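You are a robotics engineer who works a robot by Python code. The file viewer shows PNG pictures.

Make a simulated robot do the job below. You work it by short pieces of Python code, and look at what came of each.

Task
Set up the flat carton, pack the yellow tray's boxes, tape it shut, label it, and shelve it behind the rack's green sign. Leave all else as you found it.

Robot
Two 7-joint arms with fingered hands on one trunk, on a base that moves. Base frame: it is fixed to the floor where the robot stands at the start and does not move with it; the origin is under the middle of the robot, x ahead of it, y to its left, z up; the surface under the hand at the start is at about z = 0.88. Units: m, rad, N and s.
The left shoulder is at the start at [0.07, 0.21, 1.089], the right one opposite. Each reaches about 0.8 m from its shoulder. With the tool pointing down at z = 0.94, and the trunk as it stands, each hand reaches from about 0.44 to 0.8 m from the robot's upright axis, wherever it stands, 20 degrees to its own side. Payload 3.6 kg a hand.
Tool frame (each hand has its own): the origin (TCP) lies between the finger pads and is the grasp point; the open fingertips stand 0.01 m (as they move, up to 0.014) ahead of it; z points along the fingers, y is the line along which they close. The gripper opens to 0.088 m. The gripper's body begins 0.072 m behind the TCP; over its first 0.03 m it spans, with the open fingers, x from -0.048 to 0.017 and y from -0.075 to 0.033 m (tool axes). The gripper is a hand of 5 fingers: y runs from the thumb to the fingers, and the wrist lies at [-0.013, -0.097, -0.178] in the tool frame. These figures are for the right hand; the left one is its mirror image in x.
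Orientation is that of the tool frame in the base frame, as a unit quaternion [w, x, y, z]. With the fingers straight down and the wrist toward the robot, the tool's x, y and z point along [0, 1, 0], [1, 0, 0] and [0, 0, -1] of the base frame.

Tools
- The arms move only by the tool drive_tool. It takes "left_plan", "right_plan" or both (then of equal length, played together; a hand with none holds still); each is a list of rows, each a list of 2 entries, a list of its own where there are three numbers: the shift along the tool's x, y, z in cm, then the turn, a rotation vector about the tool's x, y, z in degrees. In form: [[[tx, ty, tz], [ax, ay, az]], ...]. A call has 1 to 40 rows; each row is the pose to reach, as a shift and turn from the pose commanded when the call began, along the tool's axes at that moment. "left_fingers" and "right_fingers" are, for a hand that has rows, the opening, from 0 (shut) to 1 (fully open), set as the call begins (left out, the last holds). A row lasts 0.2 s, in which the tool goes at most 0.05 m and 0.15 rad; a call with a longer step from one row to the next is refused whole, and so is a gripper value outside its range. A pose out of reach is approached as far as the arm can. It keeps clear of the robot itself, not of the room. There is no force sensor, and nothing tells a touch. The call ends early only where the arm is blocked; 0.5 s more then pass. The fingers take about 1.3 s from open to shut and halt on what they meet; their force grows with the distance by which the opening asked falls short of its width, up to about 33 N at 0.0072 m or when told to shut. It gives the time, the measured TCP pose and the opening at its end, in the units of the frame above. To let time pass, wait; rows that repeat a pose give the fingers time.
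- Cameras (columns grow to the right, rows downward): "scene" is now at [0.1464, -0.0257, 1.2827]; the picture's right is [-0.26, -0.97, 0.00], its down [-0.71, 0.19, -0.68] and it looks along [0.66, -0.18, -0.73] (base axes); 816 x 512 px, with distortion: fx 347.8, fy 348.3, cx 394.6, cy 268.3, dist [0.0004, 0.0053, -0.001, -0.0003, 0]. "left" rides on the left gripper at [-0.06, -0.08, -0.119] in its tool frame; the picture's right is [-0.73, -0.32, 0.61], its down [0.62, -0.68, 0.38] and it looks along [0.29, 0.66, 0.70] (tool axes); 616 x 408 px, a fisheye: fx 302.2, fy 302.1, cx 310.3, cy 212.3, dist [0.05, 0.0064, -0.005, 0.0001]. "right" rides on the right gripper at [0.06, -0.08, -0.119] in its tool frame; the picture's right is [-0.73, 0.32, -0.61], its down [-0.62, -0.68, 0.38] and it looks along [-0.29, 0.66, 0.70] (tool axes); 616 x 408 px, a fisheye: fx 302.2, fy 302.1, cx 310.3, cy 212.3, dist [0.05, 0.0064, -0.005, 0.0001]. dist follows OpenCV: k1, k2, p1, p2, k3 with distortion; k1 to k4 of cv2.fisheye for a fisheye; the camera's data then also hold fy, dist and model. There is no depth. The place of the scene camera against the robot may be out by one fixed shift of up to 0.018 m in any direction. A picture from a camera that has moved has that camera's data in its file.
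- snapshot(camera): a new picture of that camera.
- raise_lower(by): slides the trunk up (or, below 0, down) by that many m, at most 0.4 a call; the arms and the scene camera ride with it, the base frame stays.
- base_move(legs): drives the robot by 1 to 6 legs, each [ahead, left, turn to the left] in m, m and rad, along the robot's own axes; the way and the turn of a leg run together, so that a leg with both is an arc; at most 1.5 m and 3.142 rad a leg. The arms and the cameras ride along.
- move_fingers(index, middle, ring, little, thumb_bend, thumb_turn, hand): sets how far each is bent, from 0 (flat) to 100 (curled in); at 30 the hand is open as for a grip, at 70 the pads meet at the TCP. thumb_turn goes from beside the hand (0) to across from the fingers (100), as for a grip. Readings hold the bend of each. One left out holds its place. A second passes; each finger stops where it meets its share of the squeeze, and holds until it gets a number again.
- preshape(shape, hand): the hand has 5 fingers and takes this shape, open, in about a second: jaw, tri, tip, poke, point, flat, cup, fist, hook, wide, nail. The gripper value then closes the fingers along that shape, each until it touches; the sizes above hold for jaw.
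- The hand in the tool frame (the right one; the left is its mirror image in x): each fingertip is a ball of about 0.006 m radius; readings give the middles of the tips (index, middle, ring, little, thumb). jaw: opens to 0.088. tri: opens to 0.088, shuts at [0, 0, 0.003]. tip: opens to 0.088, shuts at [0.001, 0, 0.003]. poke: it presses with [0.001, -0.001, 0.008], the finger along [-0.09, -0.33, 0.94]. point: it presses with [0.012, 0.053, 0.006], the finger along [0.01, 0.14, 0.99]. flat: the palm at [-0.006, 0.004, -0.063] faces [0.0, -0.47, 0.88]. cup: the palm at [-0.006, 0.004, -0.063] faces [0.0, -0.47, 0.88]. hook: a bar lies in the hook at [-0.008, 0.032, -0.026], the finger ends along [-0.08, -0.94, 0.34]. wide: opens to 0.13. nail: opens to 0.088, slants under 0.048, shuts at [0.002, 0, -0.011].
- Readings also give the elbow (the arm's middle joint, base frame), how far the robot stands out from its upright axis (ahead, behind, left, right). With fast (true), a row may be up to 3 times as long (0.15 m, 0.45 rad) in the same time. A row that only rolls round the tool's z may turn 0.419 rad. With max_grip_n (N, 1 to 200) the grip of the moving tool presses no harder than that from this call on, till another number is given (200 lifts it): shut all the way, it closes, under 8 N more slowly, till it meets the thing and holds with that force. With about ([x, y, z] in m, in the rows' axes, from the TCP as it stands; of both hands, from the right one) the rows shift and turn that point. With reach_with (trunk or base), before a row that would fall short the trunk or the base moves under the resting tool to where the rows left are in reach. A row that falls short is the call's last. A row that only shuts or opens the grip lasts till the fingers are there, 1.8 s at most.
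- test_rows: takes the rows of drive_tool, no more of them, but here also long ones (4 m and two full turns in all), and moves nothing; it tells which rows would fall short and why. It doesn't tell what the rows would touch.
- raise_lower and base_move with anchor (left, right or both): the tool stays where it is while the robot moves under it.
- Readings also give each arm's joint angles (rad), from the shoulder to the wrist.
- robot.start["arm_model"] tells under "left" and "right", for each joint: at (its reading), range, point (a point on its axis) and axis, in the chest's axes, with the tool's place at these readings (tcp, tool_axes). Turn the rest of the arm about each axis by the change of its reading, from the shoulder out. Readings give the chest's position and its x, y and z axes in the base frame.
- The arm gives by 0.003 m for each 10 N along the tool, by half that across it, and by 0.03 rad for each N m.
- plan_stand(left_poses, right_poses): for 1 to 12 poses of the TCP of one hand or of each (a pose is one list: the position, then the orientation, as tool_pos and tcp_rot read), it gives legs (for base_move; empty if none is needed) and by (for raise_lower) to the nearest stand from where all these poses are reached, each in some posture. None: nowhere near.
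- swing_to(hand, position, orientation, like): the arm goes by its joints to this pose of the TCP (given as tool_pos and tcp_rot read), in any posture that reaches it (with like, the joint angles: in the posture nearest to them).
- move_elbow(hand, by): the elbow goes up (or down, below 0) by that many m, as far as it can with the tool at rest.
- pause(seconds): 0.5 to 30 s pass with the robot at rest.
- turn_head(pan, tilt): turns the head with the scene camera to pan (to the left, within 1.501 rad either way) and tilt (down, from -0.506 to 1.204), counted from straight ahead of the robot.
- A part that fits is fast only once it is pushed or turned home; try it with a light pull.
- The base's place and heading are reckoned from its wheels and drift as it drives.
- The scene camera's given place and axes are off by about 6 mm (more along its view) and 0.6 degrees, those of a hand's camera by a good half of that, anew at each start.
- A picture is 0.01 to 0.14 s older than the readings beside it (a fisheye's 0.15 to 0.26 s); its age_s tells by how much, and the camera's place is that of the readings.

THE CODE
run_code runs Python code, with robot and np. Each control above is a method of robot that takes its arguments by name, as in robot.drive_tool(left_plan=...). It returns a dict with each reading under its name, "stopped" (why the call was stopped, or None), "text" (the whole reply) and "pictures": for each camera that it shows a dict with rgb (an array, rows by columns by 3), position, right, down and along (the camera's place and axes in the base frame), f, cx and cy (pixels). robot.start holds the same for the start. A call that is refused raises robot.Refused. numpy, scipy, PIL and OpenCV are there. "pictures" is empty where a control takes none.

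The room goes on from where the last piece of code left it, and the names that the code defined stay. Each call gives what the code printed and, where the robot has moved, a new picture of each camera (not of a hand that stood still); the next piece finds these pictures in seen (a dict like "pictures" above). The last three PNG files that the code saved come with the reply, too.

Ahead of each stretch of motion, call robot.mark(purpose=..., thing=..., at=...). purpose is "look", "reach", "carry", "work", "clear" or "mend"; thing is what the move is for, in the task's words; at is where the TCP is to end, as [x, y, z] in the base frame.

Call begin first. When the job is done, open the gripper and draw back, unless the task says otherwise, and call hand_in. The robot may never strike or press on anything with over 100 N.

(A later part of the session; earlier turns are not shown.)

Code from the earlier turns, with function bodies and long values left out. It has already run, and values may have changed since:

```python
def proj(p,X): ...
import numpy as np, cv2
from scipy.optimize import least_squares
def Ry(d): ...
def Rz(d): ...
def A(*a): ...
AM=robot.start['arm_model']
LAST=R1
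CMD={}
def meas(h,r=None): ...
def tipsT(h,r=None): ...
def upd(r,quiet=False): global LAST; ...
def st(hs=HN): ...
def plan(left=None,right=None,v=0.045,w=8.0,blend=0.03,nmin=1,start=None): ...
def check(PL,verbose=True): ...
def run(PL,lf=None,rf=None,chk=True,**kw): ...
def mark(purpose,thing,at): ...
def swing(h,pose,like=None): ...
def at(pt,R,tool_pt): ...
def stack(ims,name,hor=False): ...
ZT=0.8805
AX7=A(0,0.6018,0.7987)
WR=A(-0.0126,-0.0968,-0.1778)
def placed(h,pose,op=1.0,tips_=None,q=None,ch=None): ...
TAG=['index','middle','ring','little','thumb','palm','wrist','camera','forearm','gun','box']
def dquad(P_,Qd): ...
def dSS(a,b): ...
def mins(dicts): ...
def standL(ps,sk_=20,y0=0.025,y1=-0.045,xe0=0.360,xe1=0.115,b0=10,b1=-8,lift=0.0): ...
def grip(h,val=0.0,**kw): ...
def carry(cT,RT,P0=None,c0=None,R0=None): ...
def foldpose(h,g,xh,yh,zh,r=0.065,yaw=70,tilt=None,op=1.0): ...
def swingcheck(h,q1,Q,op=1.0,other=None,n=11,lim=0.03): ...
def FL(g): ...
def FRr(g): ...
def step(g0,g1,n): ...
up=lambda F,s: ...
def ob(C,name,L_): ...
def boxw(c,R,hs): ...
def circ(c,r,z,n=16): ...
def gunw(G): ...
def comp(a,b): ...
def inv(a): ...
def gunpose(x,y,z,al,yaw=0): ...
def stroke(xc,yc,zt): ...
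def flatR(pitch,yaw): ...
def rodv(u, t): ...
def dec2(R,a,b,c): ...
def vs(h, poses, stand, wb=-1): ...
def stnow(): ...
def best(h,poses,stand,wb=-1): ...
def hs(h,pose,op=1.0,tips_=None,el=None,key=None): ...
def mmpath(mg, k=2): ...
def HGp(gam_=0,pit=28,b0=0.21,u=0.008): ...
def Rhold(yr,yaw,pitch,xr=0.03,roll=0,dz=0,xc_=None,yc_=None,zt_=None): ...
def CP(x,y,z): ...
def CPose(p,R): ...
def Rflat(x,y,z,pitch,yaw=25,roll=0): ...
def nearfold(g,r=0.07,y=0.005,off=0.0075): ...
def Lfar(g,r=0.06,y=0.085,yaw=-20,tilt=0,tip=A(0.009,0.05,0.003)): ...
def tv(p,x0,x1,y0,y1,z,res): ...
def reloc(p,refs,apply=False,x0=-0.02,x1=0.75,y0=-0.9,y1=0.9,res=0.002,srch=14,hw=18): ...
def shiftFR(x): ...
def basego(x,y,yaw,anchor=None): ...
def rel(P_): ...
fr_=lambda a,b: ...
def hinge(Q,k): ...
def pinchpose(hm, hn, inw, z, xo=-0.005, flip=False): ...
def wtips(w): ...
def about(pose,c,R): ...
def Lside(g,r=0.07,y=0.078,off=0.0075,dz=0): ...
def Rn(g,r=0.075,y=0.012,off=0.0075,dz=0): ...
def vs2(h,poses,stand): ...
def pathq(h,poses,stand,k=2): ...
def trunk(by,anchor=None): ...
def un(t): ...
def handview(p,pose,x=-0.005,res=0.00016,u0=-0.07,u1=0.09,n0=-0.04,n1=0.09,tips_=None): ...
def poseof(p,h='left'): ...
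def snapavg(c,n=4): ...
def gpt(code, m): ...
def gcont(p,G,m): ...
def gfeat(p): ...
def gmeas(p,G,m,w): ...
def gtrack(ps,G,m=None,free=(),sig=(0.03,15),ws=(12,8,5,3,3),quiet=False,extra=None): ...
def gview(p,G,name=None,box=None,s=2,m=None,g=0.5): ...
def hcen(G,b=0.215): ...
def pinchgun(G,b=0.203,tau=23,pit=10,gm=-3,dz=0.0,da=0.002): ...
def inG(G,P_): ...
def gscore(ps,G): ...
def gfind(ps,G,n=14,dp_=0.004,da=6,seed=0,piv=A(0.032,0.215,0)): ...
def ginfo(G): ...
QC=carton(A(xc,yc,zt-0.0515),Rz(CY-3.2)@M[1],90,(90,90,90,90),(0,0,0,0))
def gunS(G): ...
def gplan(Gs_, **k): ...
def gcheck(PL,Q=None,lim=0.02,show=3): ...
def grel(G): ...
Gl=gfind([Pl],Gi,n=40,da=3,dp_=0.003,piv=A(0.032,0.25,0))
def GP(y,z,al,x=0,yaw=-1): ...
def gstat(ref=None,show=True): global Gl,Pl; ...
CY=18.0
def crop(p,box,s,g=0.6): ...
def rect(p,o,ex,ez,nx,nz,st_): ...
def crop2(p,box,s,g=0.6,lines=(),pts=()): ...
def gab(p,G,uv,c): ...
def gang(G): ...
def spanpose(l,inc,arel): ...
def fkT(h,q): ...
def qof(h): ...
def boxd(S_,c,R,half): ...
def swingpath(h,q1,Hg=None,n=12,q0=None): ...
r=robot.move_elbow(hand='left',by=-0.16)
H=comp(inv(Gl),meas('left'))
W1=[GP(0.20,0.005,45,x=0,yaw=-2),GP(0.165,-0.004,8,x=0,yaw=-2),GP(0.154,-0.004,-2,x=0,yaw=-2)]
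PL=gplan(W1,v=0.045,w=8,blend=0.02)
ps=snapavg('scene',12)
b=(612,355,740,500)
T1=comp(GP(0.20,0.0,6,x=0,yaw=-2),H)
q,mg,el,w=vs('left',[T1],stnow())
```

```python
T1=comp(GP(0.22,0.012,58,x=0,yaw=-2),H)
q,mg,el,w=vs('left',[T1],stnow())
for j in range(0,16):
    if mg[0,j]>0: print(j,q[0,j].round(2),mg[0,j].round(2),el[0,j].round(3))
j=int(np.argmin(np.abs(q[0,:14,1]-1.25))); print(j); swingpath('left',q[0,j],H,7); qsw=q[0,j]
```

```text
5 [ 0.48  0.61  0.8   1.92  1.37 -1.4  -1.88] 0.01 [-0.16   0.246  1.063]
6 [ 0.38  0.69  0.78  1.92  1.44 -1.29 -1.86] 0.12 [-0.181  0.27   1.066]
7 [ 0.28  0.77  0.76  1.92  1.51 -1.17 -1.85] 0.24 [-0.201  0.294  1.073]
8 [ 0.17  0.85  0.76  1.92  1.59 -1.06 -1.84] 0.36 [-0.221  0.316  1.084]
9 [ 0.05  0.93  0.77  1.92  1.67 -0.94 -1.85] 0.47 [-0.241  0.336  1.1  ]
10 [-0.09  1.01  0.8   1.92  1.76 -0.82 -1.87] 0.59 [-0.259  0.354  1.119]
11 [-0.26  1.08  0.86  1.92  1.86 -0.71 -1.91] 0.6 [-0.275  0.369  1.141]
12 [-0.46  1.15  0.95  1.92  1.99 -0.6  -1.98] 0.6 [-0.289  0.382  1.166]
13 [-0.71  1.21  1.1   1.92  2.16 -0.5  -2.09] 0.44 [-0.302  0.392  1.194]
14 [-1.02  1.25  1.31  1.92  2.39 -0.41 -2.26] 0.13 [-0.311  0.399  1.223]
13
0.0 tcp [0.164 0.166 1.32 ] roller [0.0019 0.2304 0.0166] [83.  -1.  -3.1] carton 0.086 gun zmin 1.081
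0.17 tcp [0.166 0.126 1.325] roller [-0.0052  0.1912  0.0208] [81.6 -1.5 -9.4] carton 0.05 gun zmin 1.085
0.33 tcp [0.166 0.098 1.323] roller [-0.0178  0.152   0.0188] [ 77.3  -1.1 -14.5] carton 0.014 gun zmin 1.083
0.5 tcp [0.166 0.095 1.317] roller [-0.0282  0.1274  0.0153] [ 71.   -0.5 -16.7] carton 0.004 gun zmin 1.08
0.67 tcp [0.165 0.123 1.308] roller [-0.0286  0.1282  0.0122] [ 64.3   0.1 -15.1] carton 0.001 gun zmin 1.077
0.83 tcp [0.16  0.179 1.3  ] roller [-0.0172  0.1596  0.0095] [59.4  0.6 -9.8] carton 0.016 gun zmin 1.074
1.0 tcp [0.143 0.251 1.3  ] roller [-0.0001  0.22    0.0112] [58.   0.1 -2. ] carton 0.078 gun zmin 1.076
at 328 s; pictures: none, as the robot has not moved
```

```python
def swingeval(h,q1,Hg,n=7):
    q0=qof(h); dm=9; L_=0; pv=None
    for t in np.linspace(0,1,n):
        q=q0+(q1-q0)*t; P_=fkT(h,q); G_=comp(P_,inv(Hg)); S_=gunS(G_)
        dm=min(dm,boxd(S_,CP(0,0,-0.0975),Rz(CY),A(0.09,0.131,0.0975)).min())
        if pv is not None: L_+=np.linalg.norm(G_[0]-pv)
        pv=G_[0]
    return round(dm,3),round(L_,3)
res_=[]
for al in (50,60,70,80):
  for y,z in ((0.22,0.02),(0.2,0.04),(0.23,0.04)):
    T1=comp(GP(y,z,al,x=0,yaw=-2),H); q,mg,el,w=vs('left',[T1],stnow())
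    for j in range(5,16):
        if mg[0,j]>0.2 and q[0,j,0]<0.7: res_.append((swingeval('left',q[0,j],H),al,y,z,j,q[0,j].round(2)))
res_.sort(key=lambda r:r[0][1]); 
for r in res_[:12]: print(r)
```

```text
((np.float64(0.066), np.float64(0.045)), 80, 0.22, 0.02, 14, array([ 0.05,  1.45,  0.43,  1.97,  1.55, -0.75, -1.58]))
((np.float64(0.079), np.float64(0.045)), 80, 0.23, 0.04, 14, array([ 0.15,  1.45,  0.4 ,  1.94,  1.59, -0.82, -1.61]))
((np.float64(0.065), np.float64(0.052)), 80, 0.2, 0.04, 13, array([ 0.64,  1.34, -0.04,  1.95,  1.44, -0.91, -1.51]))
((np.float64(0.076), np.float64(0.062)), 80, 0.23, 0.04, 13, array([ 0.37,  1.35,  0.27,  1.94,  1.52, -0.94, -1.61]))
((np.float64(0.061), np.float64(0.063)), 80, 0.22, 0.02, 13, array([ 0.28,  1.34,  0.28,  1.97,  1.48, -0.87, -1.58]))
((np.float64(0.063), np.float64(0.072)), 80, 0.2, 0.04, 12, array([ 0.65,  1.23,  0.04,  1.95,  1.38, -1.03, -1.54]))
((np.float64(0.074), np.float64(0.082)), 80, 0.23, 0.04, 12, array([ 0.48,  1.24,  0.25,  1.94,  1.45, -1.05, -1.62]))
((np.float64(0.058), np.float64(0.084)), 80, 0.22, 0.02, 12, array([ 0.39,  1.23,  0.26,  1.97,  1.42, -0.99, -1.6 ]))
((np.float64(0.043), np.float64(0.086)), 70, 0.2, 0.04, 14, array([-0.35,  1.42,  0.84,  1.95,  1.69, -0.63, -1.62]))
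((np.float64(0.063), np.float64(0.094)), 80, 0.2, 0.04, 11, array([ 0.67,  1.12,  0.1 ,  1.95,  1.32, -1.14, -1.56]))
((np.float64(0.045), np.float64(0.096)), 70, 0.2, 0.04, 13, array([ 0.02,  1.33,  0.56,  1.95,  1.6 , -0.75, -1.6 ]))
((np.float64(0.076), np.float64(0.103)), 80, 0.23, 0.04, 11, array([ 0.55,  1.13,  0.26,  1.94,  1.39, -1.17, -1.64]))
at 328 s; pictures: none, as the robot has not moved
```

```python
T1=comp(GP(0.22,0.02,78,x=0,yaw=-2),H); q,mg,el,w=vs('left',[T1],stnow()); print(q[0,12].round(2),swingeval('left',q[0,12],H))
mark('mend','tape leg on the carton end wall',T1[0])
swing('left',T1,like=list(q[0,12])); st()
gstat(); H=comp(inv(Gl),meas('left'))
W1=[GP(0.20,0.005,45,x=0,yaw=-2),GP(0.165,-0.004,8,x=0,yaw=-2),GP(0.154,-0.004,-2,x=0,yaw=-2)]
PL=gplan(W1+[GP(0.133,-0.008,-2,x=0,yaw=-2),GP(0.133,-0.035,-1,x=0,yaw=-2)],v=0.045,w=8,blend=0.002)
print(len(PL['left']),check(PL))
```

```text
[ 0.31  1.23  0.34  1.97  1.45 -0.96 -1.62] (np.float64(0.053), np.float64(0.093))
left p [0.165  0.1759 1.3226] err mm [ 0.7 -0.8 -0.3] deg [0.1 0.1 0. ] w 0.0158 bend [88.0, 91.0, 90.0, 88.0, 82.0, 84.0] 
   q [0.476, 1.937, -0.349, 1.974, 2.22, -0.255, -1.946] elbow [-0.281  0.376  1.368]
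right p [ 0.0679 -0.0883  1.0294] err mm [0.6 3.4 8.6] deg [ 2.5 -3.5 -0. ] w 0.0807 bend [0.0, 0.0, 1.0, 0.0, 32.0, 0.0] 
   q [1.215, 0.3, -1.489, 1.763, 0.569, -0.801, 0.817] elbow [-0.186 -0.446  1.16 ]
chest [-0.4555 -0.0915  1.2635] t 330.1
cmd [0.   0.22 0.02] arm [0.0001 0.2194 0.0198] seen [-0.0008  0.2217  0.0212] wrist deg [0.1 0.1 0. ] grip deg [0.1 0.4 0.7] score 50
13 rows: left hand would fall short: row 10, 11, 12, 13 (row 10: joint 1, 2, 5 at its end (1 is at the shoulder); short by 0.02 m and 0.087 rad; another posture of the arm reaches the last pose; with reach_with the robot looks for a place from which the rows are in reach)
13 False
at 330 s; pictures: scene, right, left
```

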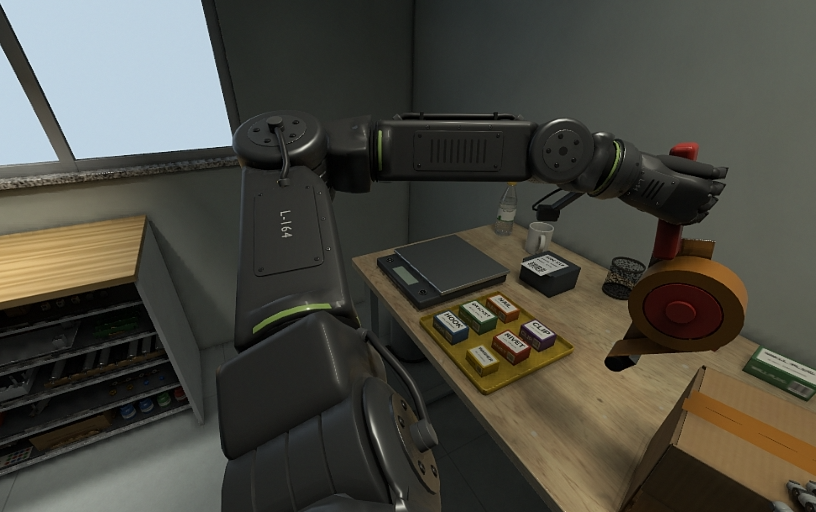

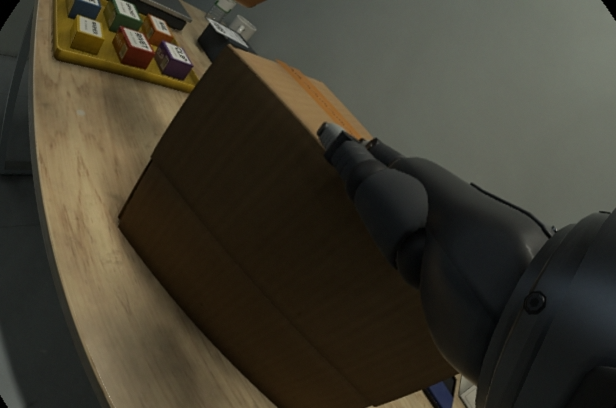

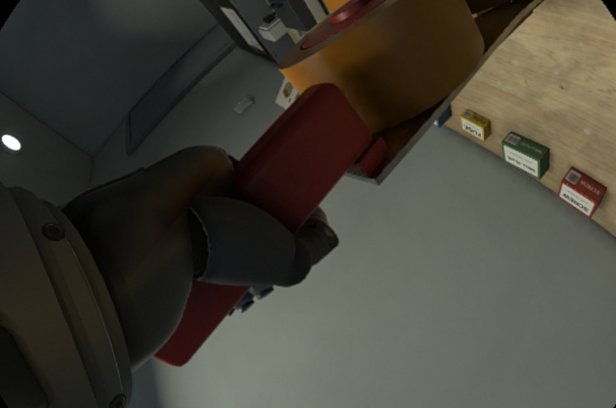

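```python
s0=stnow(); print(np.round(s0,3), LAST['trunk travel left (down, up)'], LAST['stands out'])
Ts=[comp(GP(0.14,z,al,x=0,yaw=-2),H) for z,al in((-0.008,-2),(-0.035,-1),(-0.02,6))]
rg=AM['left']['rg']
for cz in (1.26,1.2,1.15,1.1,1.05):
    stn=(s0[0],s0[1],s0[2],cz); q,mg,el,w=vs('left',Ts,stn)
    qf=q.copy(); qf[...,0]+=np.pi; qf[...,1]=np.pi-qf[...,1]; qf[...,2]-=np.pi
    mf=np.minimum(qf-rg[:,0],rg[:,1]-qf).min(2); mf=np.where(q[...,4]>0,mf,-9)
    i=mf.argmax(1); qr_,mr_,er_,_=best('right',[CMD['right']],stn)
    print(cz,[ (round(mf[k,i[k]],2),qf[k,i[k]].round(2).tolist()) for k in (1,2)],'right',mr_.round(2),er_.round(2))
```

```text
[ -0.455  -0.091 -15.007   1.264] [-0.802, 0.138] [0.581, 0.267, 0.57, 0.327]
1.26 [(np.float64(-0.18), [3.06, 2.74, -2.49, 1.43, 2.94, -0.92, -2.89]), (np.float64(-0.1), [3.0, 2.66, -2.48, 1.58, 2.89, -0.79, -2.85])] right [0.68] [[-0.17 -0.44  1.21]]
1.2 [(np.float64(-0.13), [3.01, 2.68, -2.48, 1.61, 2.99, -0.74, -2.85]), (np.float64(-0.03), [2.98, 2.59, -2.45, 1.72, 2.89, -0.62, -2.76])] right [0.67] [[-0.17 -0.44  1.23]]
1.15 [(np.float64(-0.11), [3.06, 2.68, -2.41, 1.73, 2.81, -0.62, -2.65]), (np.float64(-0.01), [2.98, 2.51, -2.42, 1.8, 2.86, -0.5, -2.66])] right [0.67] [[-0.17 -0.44  1.22]]
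1.1 [(np.float64(-0.11), [3.07, 2.6, -2.39, 1.81, 2.77, -0.48, -2.54]), (np.float64(-0.05), [3.02, 2.44, -2.39, 1.86, 2.74, -0.39, -2.46])] right [0.66] [[-0.18 -0.44  1.18]]
1.05 [(np.float64(-0.12), [3.02, 2.45, -2.4, 1.87, 2.98, -0.34, -2.63]), (np.float64(-0.01), [2.98, 2.29, -2.36, 1.89, 2.87, -0.27, -2.47])] right [0.61] [[-0.19 -0.44  1.17]]
at 330 s; pictures: none, as the robot has not moved
```

```python
END=[GP(0.165,-0.006,6,x=0,yaw=-2),GP(0.154,-0.004,-2,x=0,yaw=-2),GP(0.133,-0.008,-2,x=0,yaw=-2),GP(0.133,-0.035,-1,x=0,yaw=-2)]
for nm_,W_ in [('a',[GP(0.23,-0.06,70),GP(0.22,-0.08,45)]),('b',[GP(0.235,-0.11,76),GP(0.22,-0.10,45)]),('c',[GP(0.22,-0.06,70,x=0.06),GP(0.21,-0.07,45,x=0.06)]),('d',[GP(0.21,-0.03,60,x=0.08),GP(0.19,-0.03,30,x=0.08)]),('e',[GP(0.21,-0.04,60,x=0.0,yaw=-25),GP(0.19,-0.04,30,x=0.0,yaw=-25)]),('f',[GP(0.21,-0.04,60,x=0.0,yaw=20),GP(0.19,-0.04,30,x=0.0,yaw=20)])]:
    PL=gplan(W_+END,v=0.045,w=8,blend=0.01); print(nm_,end=' '); check(PL)
```

```text
a 14 rows: left hand would fall short: row 11, 12, 13, 14 (row 11: joint 1, 2, 5 at its end (1 is at the shoulder); short by 0.01 m and 0.105 rad; another posture of the arm reaches the last pose; with reach_with the robot looks for a place from which the rows are in reach)
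b 15 rows: left hand would fall short: row 12, 13, 14, 15 (row 12: joint 1, 2, 5 at its end (1 is at the shoulder); short by 0.006 m and 0.087 rad; another posture of the arm reaches the last pose; with reach_with the robot looks for a place from which the rows are in reach)
c 14 rows: left hand would fall short: row 11, 12, 13, 14 (row 11: joint 1, 2, 5 at its end (1 is at the shoulder); short by 0.01 m and 0.07 rad; another posture of the arm reaches the last pose; with reach_with the robot looks for a place from which the rows are in reach)
d 13 rows: left hand would fall short: row 5, 6, 7, 8, 9, 10, 11, 12, 13 (row 5: joint 3, 5 at its end (1 is at the shoulder); short by 0.022 m and 0.122 rad; another posture of the arm reaches the last pose; with reach_with the robot looks for a place from which the rows are in reach)
e 15 rows: left hand would fall short: row 5, 6, 7, 8, 9, 10, 11, 12, 13, 14, 15 (row 5: joint 3, 5 at its end (1 is at the shoulder); short by 0.02 m and 0.105 rad; another posture of the arm reaches the last pose; with reach_with the robot looks for a place from which the rows are in reach)
f 15 rows: left hand would fall short: row 13, 14, 15 (row 13: joint 2, 3 at its end (1 is at the shoulder); short by 0.005 m and 0.017 rad; another posture of the arm reaches the last pose; with reach_with the robot looks for a place from which the rows are in reach)
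at 330 s; pictures: scene
```

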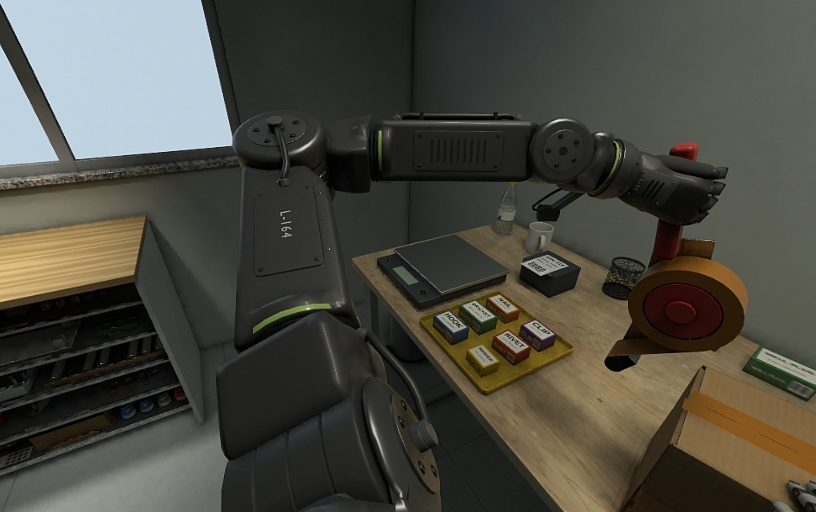

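```python
for yw_ in (6,10,14):
  for al in (0,5):
    W_=[GP(0.21,-0.01,58,x=0.0,yaw=yw_+6),GP(0.18,-0.012,25,x=0.0,yaw=yw_+6),GP(0.158,-0.006,al,x=0,yaw=yw_),GP(0.136,-0.008,al,x=0,yaw=yw_),GP(0.136,-0.035,al+1,x=0,yaw=yw_)]
    PL=gplan(W_,v=0.045,w=8,blend=0.005); print(yw_,al,end=' '); check(PL)
```

```text
6 0 13 rows: left hand would fall short: row 11, 12, 13 (row 11: joint 3, 6 at its end (1 is at the shoulder); short by 0.019 m and 0.087 rad; another posture of the arm reaches the last pose; with reach_with the robot looks for a place from which the rows are in reach)
6 5 13 rows: left hand would fall short: row 12, 13 (row 12: joint 2, 3 at its end (1 is at the shoulder); short by 0.018 m and 0.0 rad; another posture of the arm reaches the last pose; with reach_with the robot looks for a place from which the rows are in reach)
10 0 14 rows: left hand would fall short: row 12, 13, 14 (row 12: joint 3, 6 at its end (1 is at the shoulder); short by 0.021 m and 0.105 rad; another posture of the arm reaches the last pose; with reach_with the robot looks for a place from which the rows are in reach)
10 5 13 rows: left hand would fall short: row 12, 13 (row 12: joint 3, 6 at its end (1 is at the shoulder); short by 0.027 m and 0.017 rad; another posture of the arm reaches the last pose; with reach_with the robot looks for a place from which the rows are in reach)
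14 0 14 rows: left hand would fall short: row 12, 13, 14 (row 12: joint 3, 6 at its end (1 is at the shoulder); short by 0.021 m and 0.105 rad; another posture of the arm reaches the last pose; with reach_with the robot looks for a place from which the rows are in reach)
14 5 13 rows: left hand would fall short: row 12, 13 (row 12: joint 3, 6 at its end (1 is at the shoulder); short by 0.028 m and 0.017 rad; another posture of the arm reaches the last pose; with reach_with the robot looks for a place from which the rows are in reach)
at 330 s; pictures: scene
```

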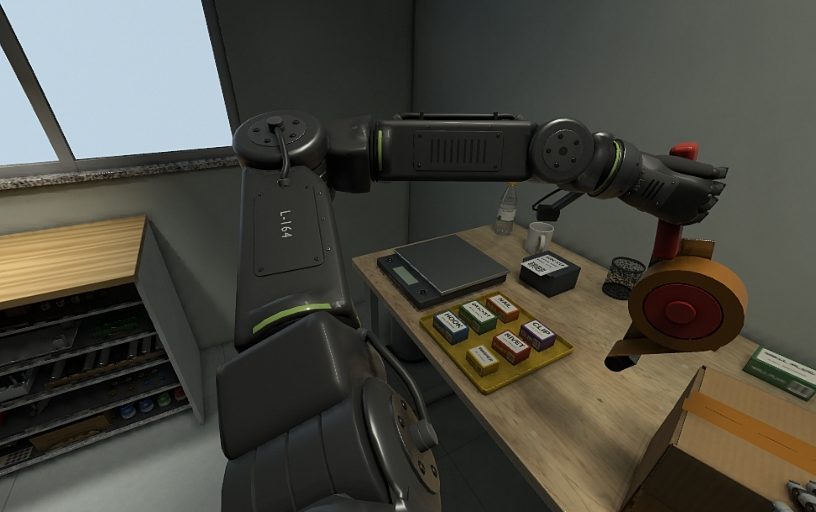

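```python
for yw_ in (20,30,40):
    Rv=Rflat(-0.045,-0.21,0.0,12,yw_); q_,m_,e_,w_=best('right',[Rv],stnow())
    print(yw_,q_.round(2),m_.round(2),'cam',rel(Rv[0]+Rv[1]@A(0.06,-0.08,-0.119)))
Rv=Rflat(-0.045,-0.20,0.005,12,28)
PL=plan(right=[Rflat(-0.05,-0.01,0.025,12,18),Rflat(-0.05,-0.13,0.03,12,24),Rv]); print(check(PL))
Q=QC if isinstance(QC,dict) else None
for P_ in PL['right']:
    S_=placed('right',P_,1.0,(np.array(tipsT('right'))-meas('right')[0])@meas('right')[1]); d=boxd(S_,CP(0,0,-0.0975),Rz(CY),A(0.09,0.131,0.0975)); print(round(d.min(),3),TAG[int(S_[d.argmin(),4])],round((S_[:,2]-S_[:,3]).min(),3),end=' | ')
```

```text
20 [[ 1.4   0.61 -1.57  1.41  1.63 -0.54 -0.23]] [0.87] cam [-0.2478 -0.2102  0.0531]
30 [[ 1.41  0.55 -1.57  1.21  2.06 -0.66 -0.76]] [0.76] cam [-0.2447 -0.2454  0.0531]
40 [[ 1.42  0.44 -1.57  0.93  2.33 -0.88 -1.15]] [0.53] cam [-0.2355 -0.2795  0.0531]
7 rows: every row is in reach
True
0.001 middle 1.077 | 0.021 middle 1.097 | 0.023 middle 1.099 | 0.025 middle 1.101 | 0.02 index 1.093 | 0.037 index 1.082 | 0.05 thumb 1.077 |
at 330 s; pictures: scene
```

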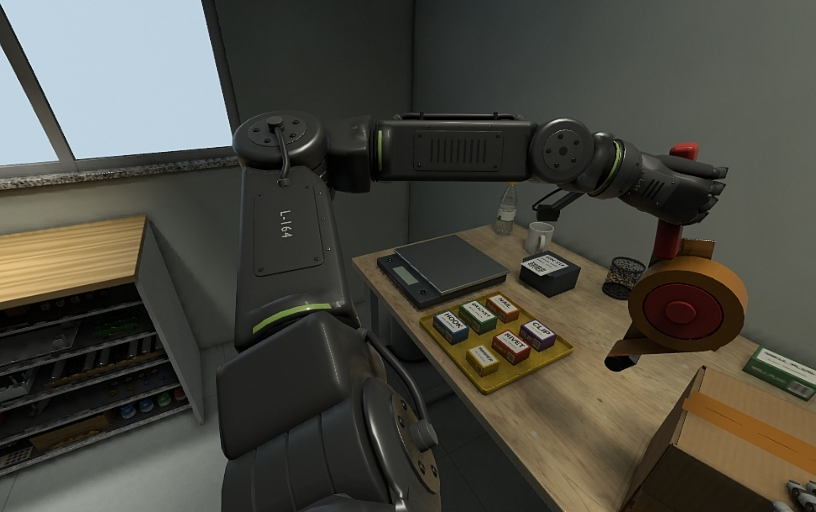

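```python
mark('clear','carton',Rv[0])
run(PL); st()
pr=snapavg('right',6)
stack([crop(pr,(0,0,616,408),2,0.5)],'r.png')
```

```text
left p [0.1662 0.1758 1.3225] err mm [ 1.9 -0.8 -0.4] deg [-0.   0.1 -0. ] w 0.0162 bend [88.0, 91.0, 90.0, 88.0, 82.0, 84.0] 
   q [0.485, 1.937, -0.36, 1.977, 2.22, -0.251, -1.946] elbow [-0.281  0.378  1.367]
right p [ 0.142  -0.2999  1.0392] err mm [ 0.7  2.9 -2.6] deg [ 1.2 -1.1 -0.1] w 0.0807 bend [1.0, 0.0, 0.0, 0.0, 70.0, 0.0] 
   q [1.299, 0.583, -1.396, 1.333, 1.791, -0.656, -0.559] elbow [-0.227 -0.522  1.198]
chest [-0.4527 -0.0918  1.2664] t 332.2
at 332 s; pictures: scene, right, r.png
```

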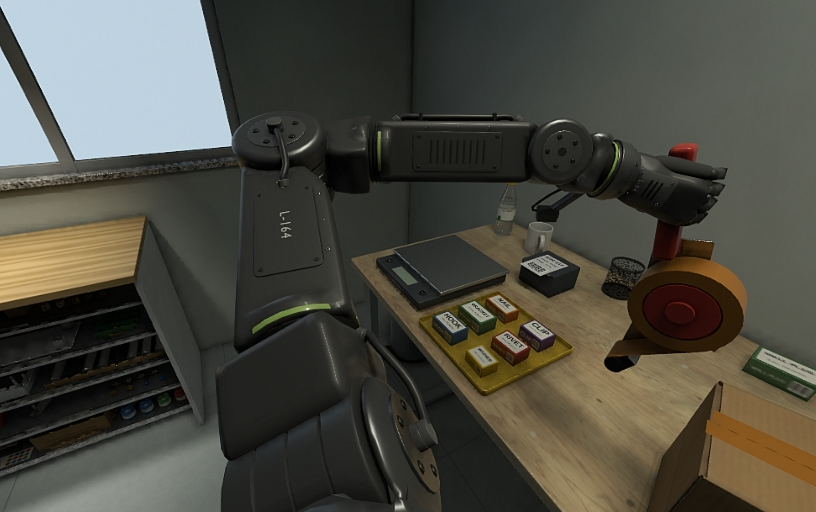

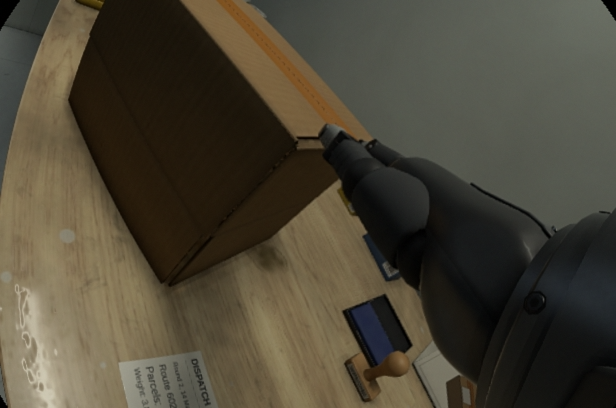

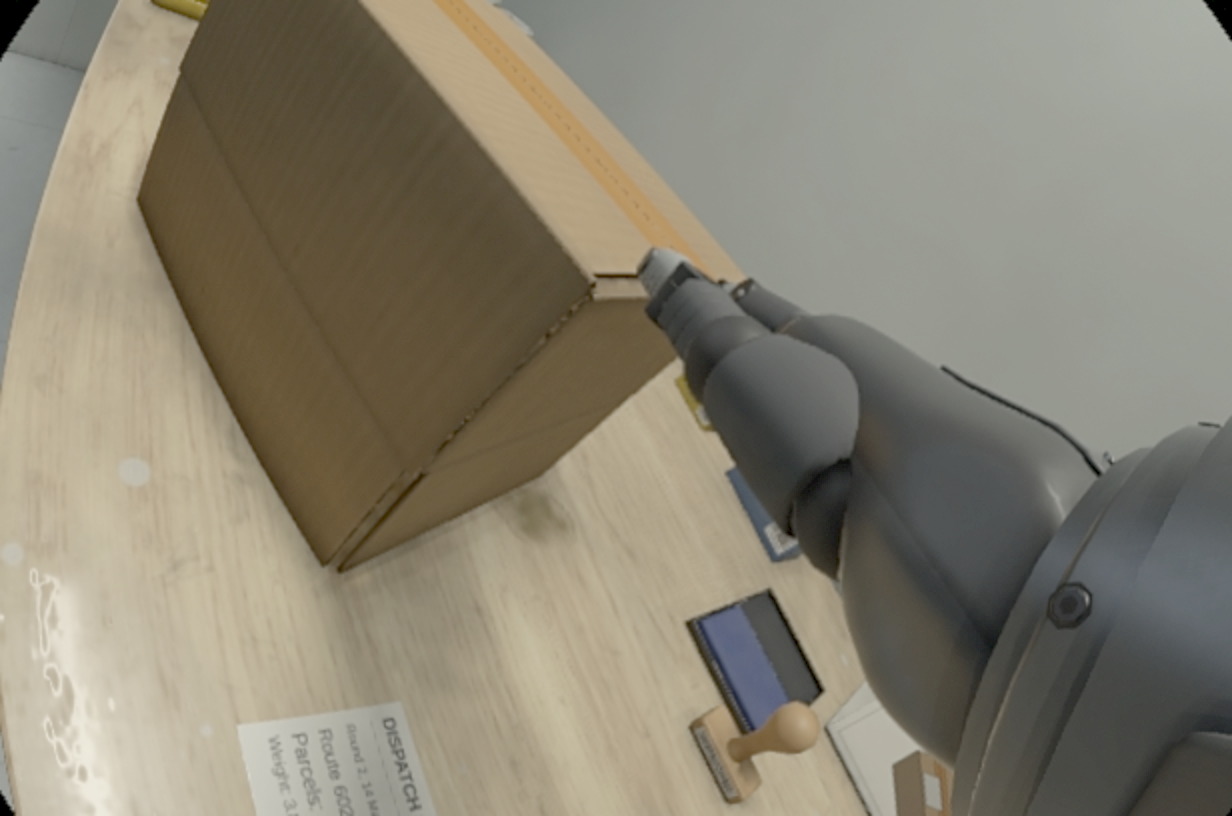

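```python
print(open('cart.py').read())
ps=snapavg('scene',6); pl=snapavg('left',4)
stack([crop(pr,(250,110,400,250),8,0.5)],'r.png')
```

```text
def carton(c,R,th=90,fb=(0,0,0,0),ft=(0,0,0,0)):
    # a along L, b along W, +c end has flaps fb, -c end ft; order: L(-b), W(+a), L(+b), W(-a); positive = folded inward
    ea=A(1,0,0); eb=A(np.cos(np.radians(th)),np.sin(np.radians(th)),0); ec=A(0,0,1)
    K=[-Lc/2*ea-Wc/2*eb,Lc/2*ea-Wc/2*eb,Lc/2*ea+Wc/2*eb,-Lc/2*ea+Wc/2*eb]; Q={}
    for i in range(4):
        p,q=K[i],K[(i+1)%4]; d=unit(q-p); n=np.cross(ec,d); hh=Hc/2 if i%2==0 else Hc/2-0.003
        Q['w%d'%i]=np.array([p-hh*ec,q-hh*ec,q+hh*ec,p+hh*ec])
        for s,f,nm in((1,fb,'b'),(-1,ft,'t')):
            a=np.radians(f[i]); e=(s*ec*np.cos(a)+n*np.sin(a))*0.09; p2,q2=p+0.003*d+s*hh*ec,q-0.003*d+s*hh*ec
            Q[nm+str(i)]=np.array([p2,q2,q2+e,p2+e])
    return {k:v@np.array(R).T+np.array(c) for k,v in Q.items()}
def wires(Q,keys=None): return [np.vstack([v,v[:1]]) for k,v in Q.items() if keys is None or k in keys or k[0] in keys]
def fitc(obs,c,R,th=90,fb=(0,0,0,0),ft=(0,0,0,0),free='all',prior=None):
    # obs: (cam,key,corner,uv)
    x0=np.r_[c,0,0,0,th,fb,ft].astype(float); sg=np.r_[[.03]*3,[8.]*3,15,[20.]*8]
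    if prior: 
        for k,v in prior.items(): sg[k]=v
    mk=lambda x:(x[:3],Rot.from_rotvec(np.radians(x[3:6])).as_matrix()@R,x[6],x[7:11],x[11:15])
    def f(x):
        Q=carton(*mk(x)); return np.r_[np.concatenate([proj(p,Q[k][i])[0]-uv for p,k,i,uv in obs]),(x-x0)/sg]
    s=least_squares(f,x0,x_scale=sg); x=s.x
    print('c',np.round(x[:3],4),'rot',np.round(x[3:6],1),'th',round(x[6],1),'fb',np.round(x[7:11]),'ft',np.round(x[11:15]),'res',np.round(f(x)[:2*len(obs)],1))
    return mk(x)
at 332 s; pictures: r.png
```

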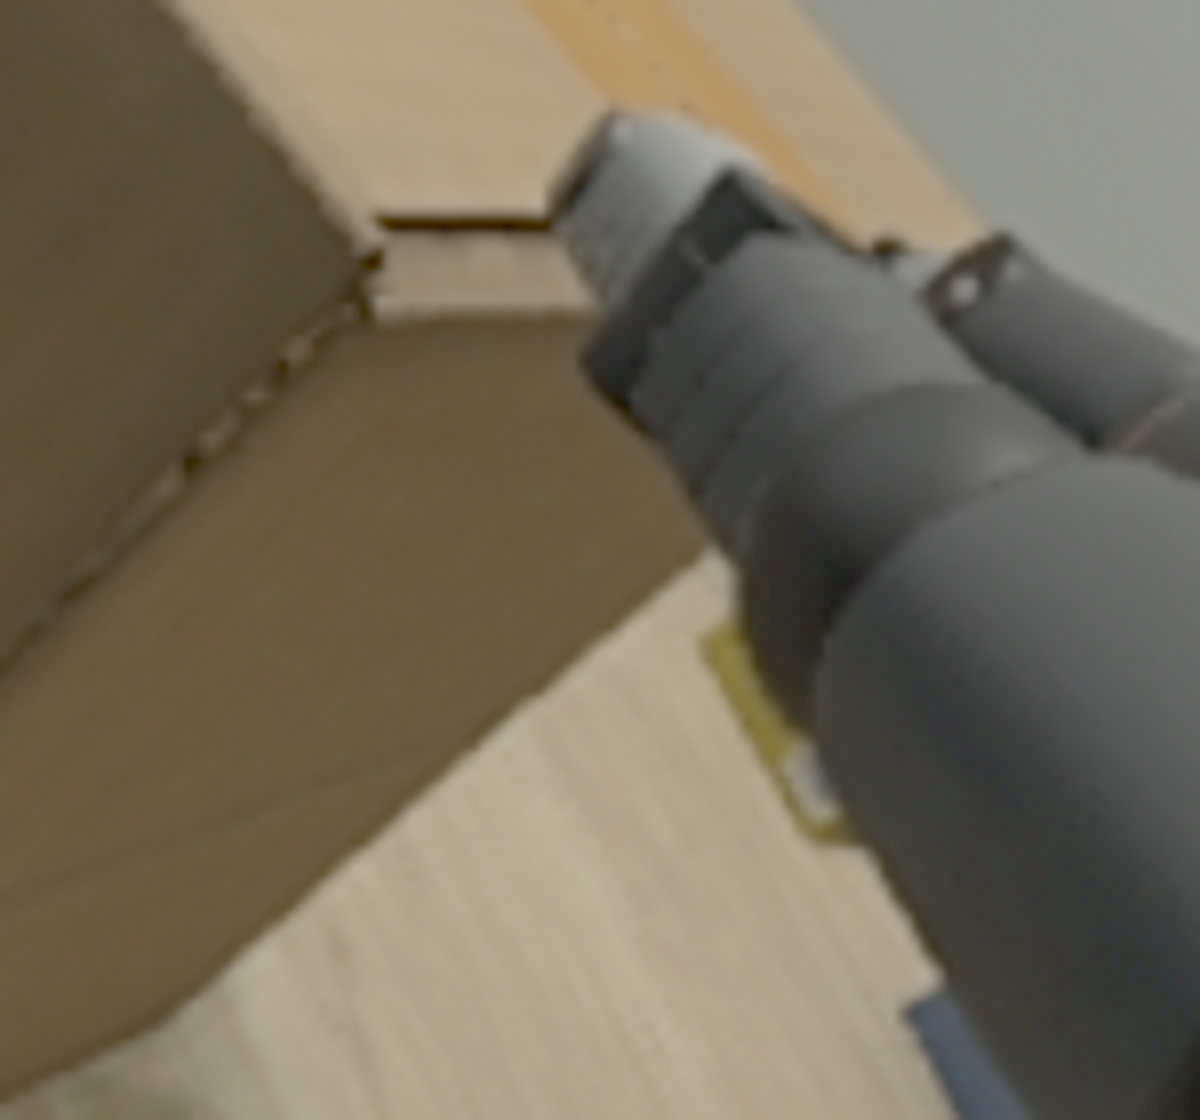

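```python
def boxfit(obs,x0,dims=(0.18,0.26),show=True,sk=0.0,zfix=None):
    # obs: (cam,(sx,sy,z),uv); upright box, x0=(x,y,yaw)
    def pt(x,s): return A(x[0],x[1],0)+Rz(x[2])@A(s[0]*dims[0]/2,s[1]*dims[1]/2+s[0]*dims[0]/2*np.tan(np.radians(x[3])),0)+A(0,0,s[2])
    f=lambda x:np.r_[np.concatenate([proj(p,pt(x,s))[0]-uv for p,s,uv in obs]),(x[3]-sk)/2]
    s=least_squares(f,np.r_[x0,sk],x_scale=[.01,.01,1,1])
    if show: print(s.x.round(4),'res',f(s.x).round(1))
    return s.x
stack([crop(ps,(640,360,816,512),6,0.5)],'s.png')
stack([crop(pr,(50,60,250,310),4,0.5)],'r.png')
```

```text
at 332 s; pictures: s.png, r.png
```

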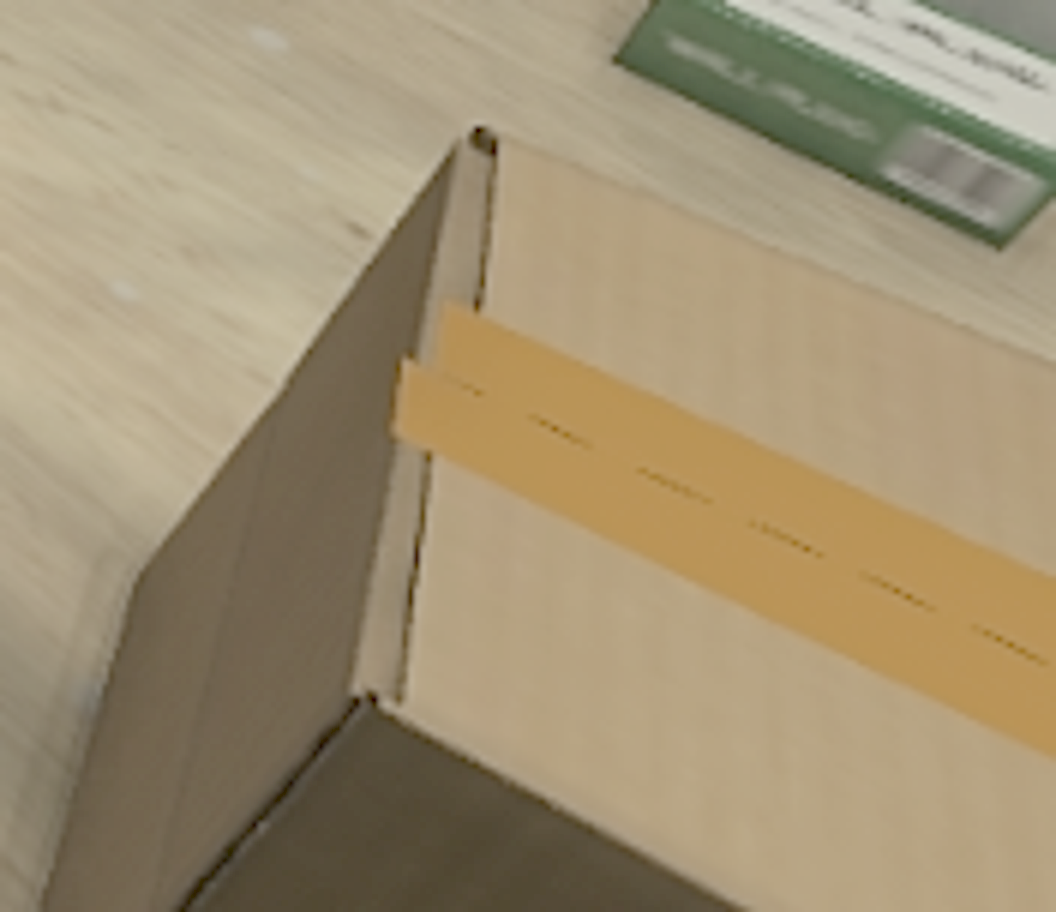

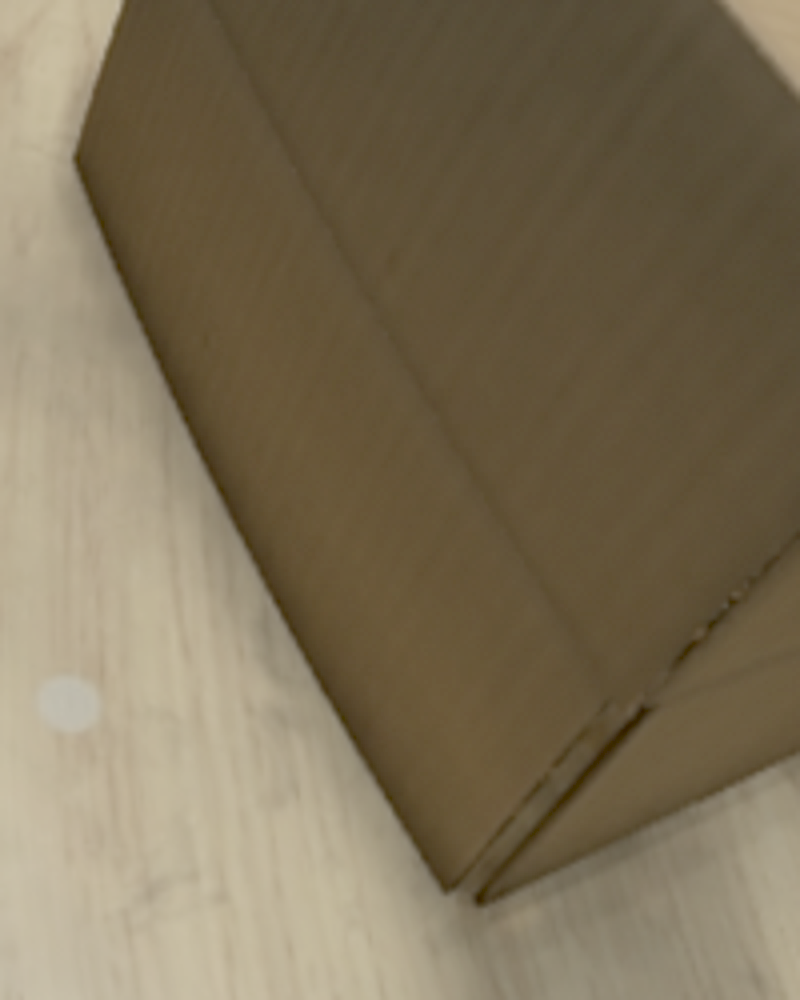

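```python
psc=dict(ps); psc['position']=ps['position']+Rz(18)@A(0,0.006,0)
obs=[(psc,(1,1,1.075),(717.8,380.8)),(psc,(-1,1,1.075),(699.2,475.7)),(pr,(-1,1,ZT),(67.5,98.3)),(pr,(-1,-1,ZT),(165,285.8)),(pr,(-1,-1,1.075),(295.8,143.9)),(pr,(1,-1,ZT),(272,236))]
x=boxfit(obs,(0.19,-0.06,18),sk=-2); xcar=x
x2=boxfit(obs[2:],(0.19,-0.06,18),sk=-2)
```

```text
[ 0.1847 -0.0821 20.0245 -0.226 ] res [ 4.6  0.6 10.3  1.5  0.1 -2.  -2.9 -2.   4.1 -9.9 -5.3 -3.5  0.9]
[ 0.185  -0.0884 19.7454 -1.5119] res [-0.1 -0.2 -2.9  2.3  5.9 -5.  -2.7  2.   0.2]
at 332 s; pictures: none, as the robot has not moved
```

```python
xc,yc,CY=0.185,-0.085,20.0
import io,contextlib
def quiet(f,*a,**k):
    b=io.StringIO()
    with contextlib.redirect_stdout(b): r=f(*a,**k)
    return r,b.getvalue()
def emu(h,poses,stand,v=0.1,w=15):
    s0=stnow(); Cn=(A(stand[0],stand[1],stand[3]),Rz(stand[2])); C0=(A(s0[0],s0[1],s0[3]),Rz(s0[2])); T_=comp(C0,inv(Cn))
    PL_=plan(**{h:[comp(T_,P_) for P_ in poses]},v=v,w=w,blend=0.0)
    return quiet(check,PL_)
al=0
for yw_ in (-2,8):
  W_=[GP(0.22,-0.01,58,x=0.0,yaw=yw_),GP(0.18,-0.012,25,x=0.0,yaw=yw_),GP(0.158,-0.006,al,x=0,yaw=-2),GP(0.136,-0.008,al,x=0,yaw=-2),GP(0.136,-0.035,al+1,x=0,yaw=-2)]
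  Ps=[CMD['left']]+[comp(G_,H) for G_ in W_]
  for stn in [(-0.455,-0.09,-15,1.265),(-0.455,-0.09,-15,1.4),(-0.455,-0.09,-15,1.12),(-0.52,-0.09,-15,1.265),(-0.5,0.05,-15,1.265),(-0.5,0.05,-15,1.4),(-0.455,-0.09,0,1.4),(-0.5,-0.09,0,1.265),(-0.5,-0.15,0,1.265)]:
    ok,tx=emu('left',Ps,stn); print(yw_,stn,ok,tx[:150].strip())
```

```text
-2 (-0.455, -0.09, -15, 1.265) False 8 rows: left hand would fall short: row 6, 7, 8 (row 6: joint 2, 5 at its end (1 is at the shoulder); short by 0.032 m and 0.157 rad; another posture
-2 (-0.455, -0.09, -15, 1.4) False 9 rows: left hand would fall short: row 6 (row 6: joint 6 at its end (1 is at the shoulder); short by 0.004 m and 0.017 rad; another posture of the ar
-2 (-0.455, -0.09, -15, 1.12) False 9 rows: left hand would fall short: row 8, 9 (row 8: joint 1, 2, 5 at its end (1 is at the shoulder); short by 0.008 m and 0.052 rad; another posture
-2 (-0.52, -0.09, -15, 1.265) True 8 rows: every row is in reach
-2 (-0.5, 0.05, -15, 1.265) True 9 rows: every row is in reach
-2 (-0.5, 0.05, -15, 1.4) True 10 rows: every row is in reach
-2 (-0.455, -0.09, 0, 1.4) True 10 rows: every row is in reach
-2 (-0.5, -0.09, 0, 1.265) True 10 rows: every row is in reach
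-2 (-0.5, -0.15, 0, 1.265) True 9 rows: every row is in reach
8 (-0.455, -0.09, -15, 1.265) False 8 rows: left hand would fall short: row 7, 8 (row 7: joint 3, 6 at its end (1 is at the shoulder); short by 0.027 m and 0.14 rad; another posture of t
8 (-0.455, -0.09, -15, 1.4) False 9 rows: left hand would fall short: row 6, 7, 8, 9 (row 6: joint 6 at its end (1 is at the shoulder); short by 0.015 m and 0.087 rad; another posture
8 (-0.455, -0.09, -15, 1.12) True 9 rows: every row is in reach
8 (-0.52, -0.09, -15, 1.265) True 9 rows: every row is in reach
8 (-0.5, 0.05, -15, 1.265) True 9 rows: every row is in reach
8 (-0.5, 0.05, -15, 1.4) True 10 rows: every row is in reach
8 (-0.455, -0.09, 0, 1.4) True 10 rows: every row is in reach
8 (-0.5, -0.09, 0, 1.265) True 10 rows: every row is in reach
8 (-0.5, -0.15, 0, 1.265) True 10 rows: every row is in reach
at 332 s; pictures: scene
```

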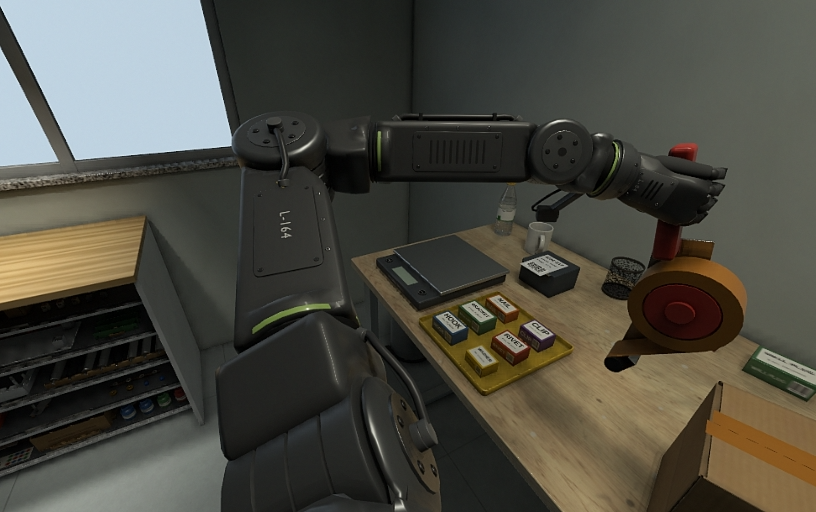

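```python
TIPM={'right':A(-0.009,0.05,0.003),'left':A(0.009,0.05,0.003)}
def flippose(h,c,cy,phi,tilt,gap=0.0,r=0.006):
    # c: point on the clamp axis in the carton's middle; phi 0 = palm up, 90 = thumb up, 180 = palm down; tilt>0: wrist toward the palm side
    s=1 if h=='right' else -1; n=A(0,s,0)
    back=Ry(-phi)@A(0,0,-1)                 # direction of the back of the hand
    a=np.radians(37+(-tilt)*-1*0)
    ax=n*np.cos(np.radians(tilt))+back*np.sin(np.radians(tilt)); bk=back*np.cos(np.radians(tilt))-n*np.sin(np.radians(tilt))
    Tl=np.c_[AX7,A(0,AX7[2],-AX7[1]),np.cross(AX7,A(0,AX7[2],-AX7[1]))]; Wd=np.c_[ax,bk,np.cross(ax,bk)]
    R=Rz(cy)@Wd@Tl.T
    return at(np.array(c)+Rz(cy)@(-n*(0.131+r+gap)),R,TIPM[h])
P_=flippose('right',A(0.2,0,1),0,90,0); print(P_[1].round(2),(P_[0]+P_[1]@A(0.06,-0.08,-0.119)).round(3),(P_[0]+P_[1]@WR).round(3))
P_=flippose('right',A(0.2,0,1),0,0,20); print((P_[0]+P_[1]@A(0.06,-0.08,-0.119)).round(3),(P_[0]+P_[1]@WR).round(3))
def flipseq(h,c0,cy0,c1,cy1,tl=(25,25,-25),lift=0.05,n=9):
    out=[]
    for t in np.linspace(0,1,n):
        c=c0+(c1-c0)*t+A(0,0,(lift+0.03)*np.sin(np.pi*t)**0.8 if 0<t<1 else 0)
        out.append(flippose(h,c,cy0+(cy1-cy0)*t,180*t,np.interp(t,[0,0.55,1],tl)))
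    return out
c0=A(xc,yc,ZT+0.135); c1=A(0.185,-0.04,ZT+0.06)
res_=[]
for sx in(-0.30,-0.35,-0.40,-0.45):
 for syaw in(0,10,20):
  for cz in(1.05,1.15,1.25,1.35):
   sy=yc+(sx-xc)*np.tan(np.radians(15)); stn=(sx,sy,syaw,cz); m_=[]
   for h in('left','right'):
       m_.append(max(best(h,flipseq(h,c0,CY,c1,12),stn,wb)[1].min() for wb in(-1,1)))
   res_.append((round(min(m_),2),np.round(m_,2),np.round(stn,3)))
res_.sort(key=lambda r:-r[0])
for r in res_[:14]: print(r)
```

```text
[[ 0.   0.8 -0.6]
 [ 0.   0.6  0.8]
 [ 1.  -0.   0. ]] [ 0.17  -0.313  1.069] [ 0.192 -0.37   0.996]
[ 0.269 -0.292  1.089] [ 0.196 -0.353  1.088]
(np.float64(0.07), array([0.07, 0.17]), array([-0.3  , -0.215,  0.   ,  1.15 ]))
(np.float64(0.06), array([0.06, 0.07]), array([-0.3  , -0.215,  0.   ,  1.05 ]))
(np.float64(0.05), array([0.05, 0.17]), array([-0.3  , -0.215, 10.   ,  1.05 ]))
(np.float64(0.05), array([0.05, 0.26]), array([-0.3  , -0.215, 10.   ,  1.15 ]))
(np.float64(0.03), array([0.03, 0.13]), array([-0.3  , -0.215,  0.   ,  1.25 ]))
(np.float64(-0.01), array([-0.01,  0.26]), array([-0.3  , -0.215, 10.   ,  1.25 ]))
(np.float64(-0.01), array([-0.01,  0.2 ]), array([-0.3  , -0.215, 20.   ,  1.05 ]))
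(np.float64(-0.01), array([-0.01,  0.31]), array([-0.3  , -0.215, 20.   ,  1.15 ]))
(np.float64(-0.06), array([-0.05, -0.06]), array([-0.35 , -0.228,  0.   ,  1.15 ]))
(np.float64(-0.09), array([-0.09,  0.01]), array([-0.35 , -0.228, 10.   ,  1.05 ]))
(np.float64(-0.1), array([-0.1 ,  0.11]), array([-0.35 , -0.228, 10.   ,  1.15 ]))
(np.float64(-0.11), array([-0.11,  0.32]), array([-0.3  , -0.215, 20.   ,  1.25 ]))
(np.float64(-0.16), array([-0.05, -0.16]), array([-0.35 , -0.228,  0.   ,  1.05 ]))
(np.float64(-0.2), array([-0.2,  0.1]), array([-0.35 , -0.228, 20.   ,  1.05 ]))
at 332 s; pictures: none, as the robot has not moved
```

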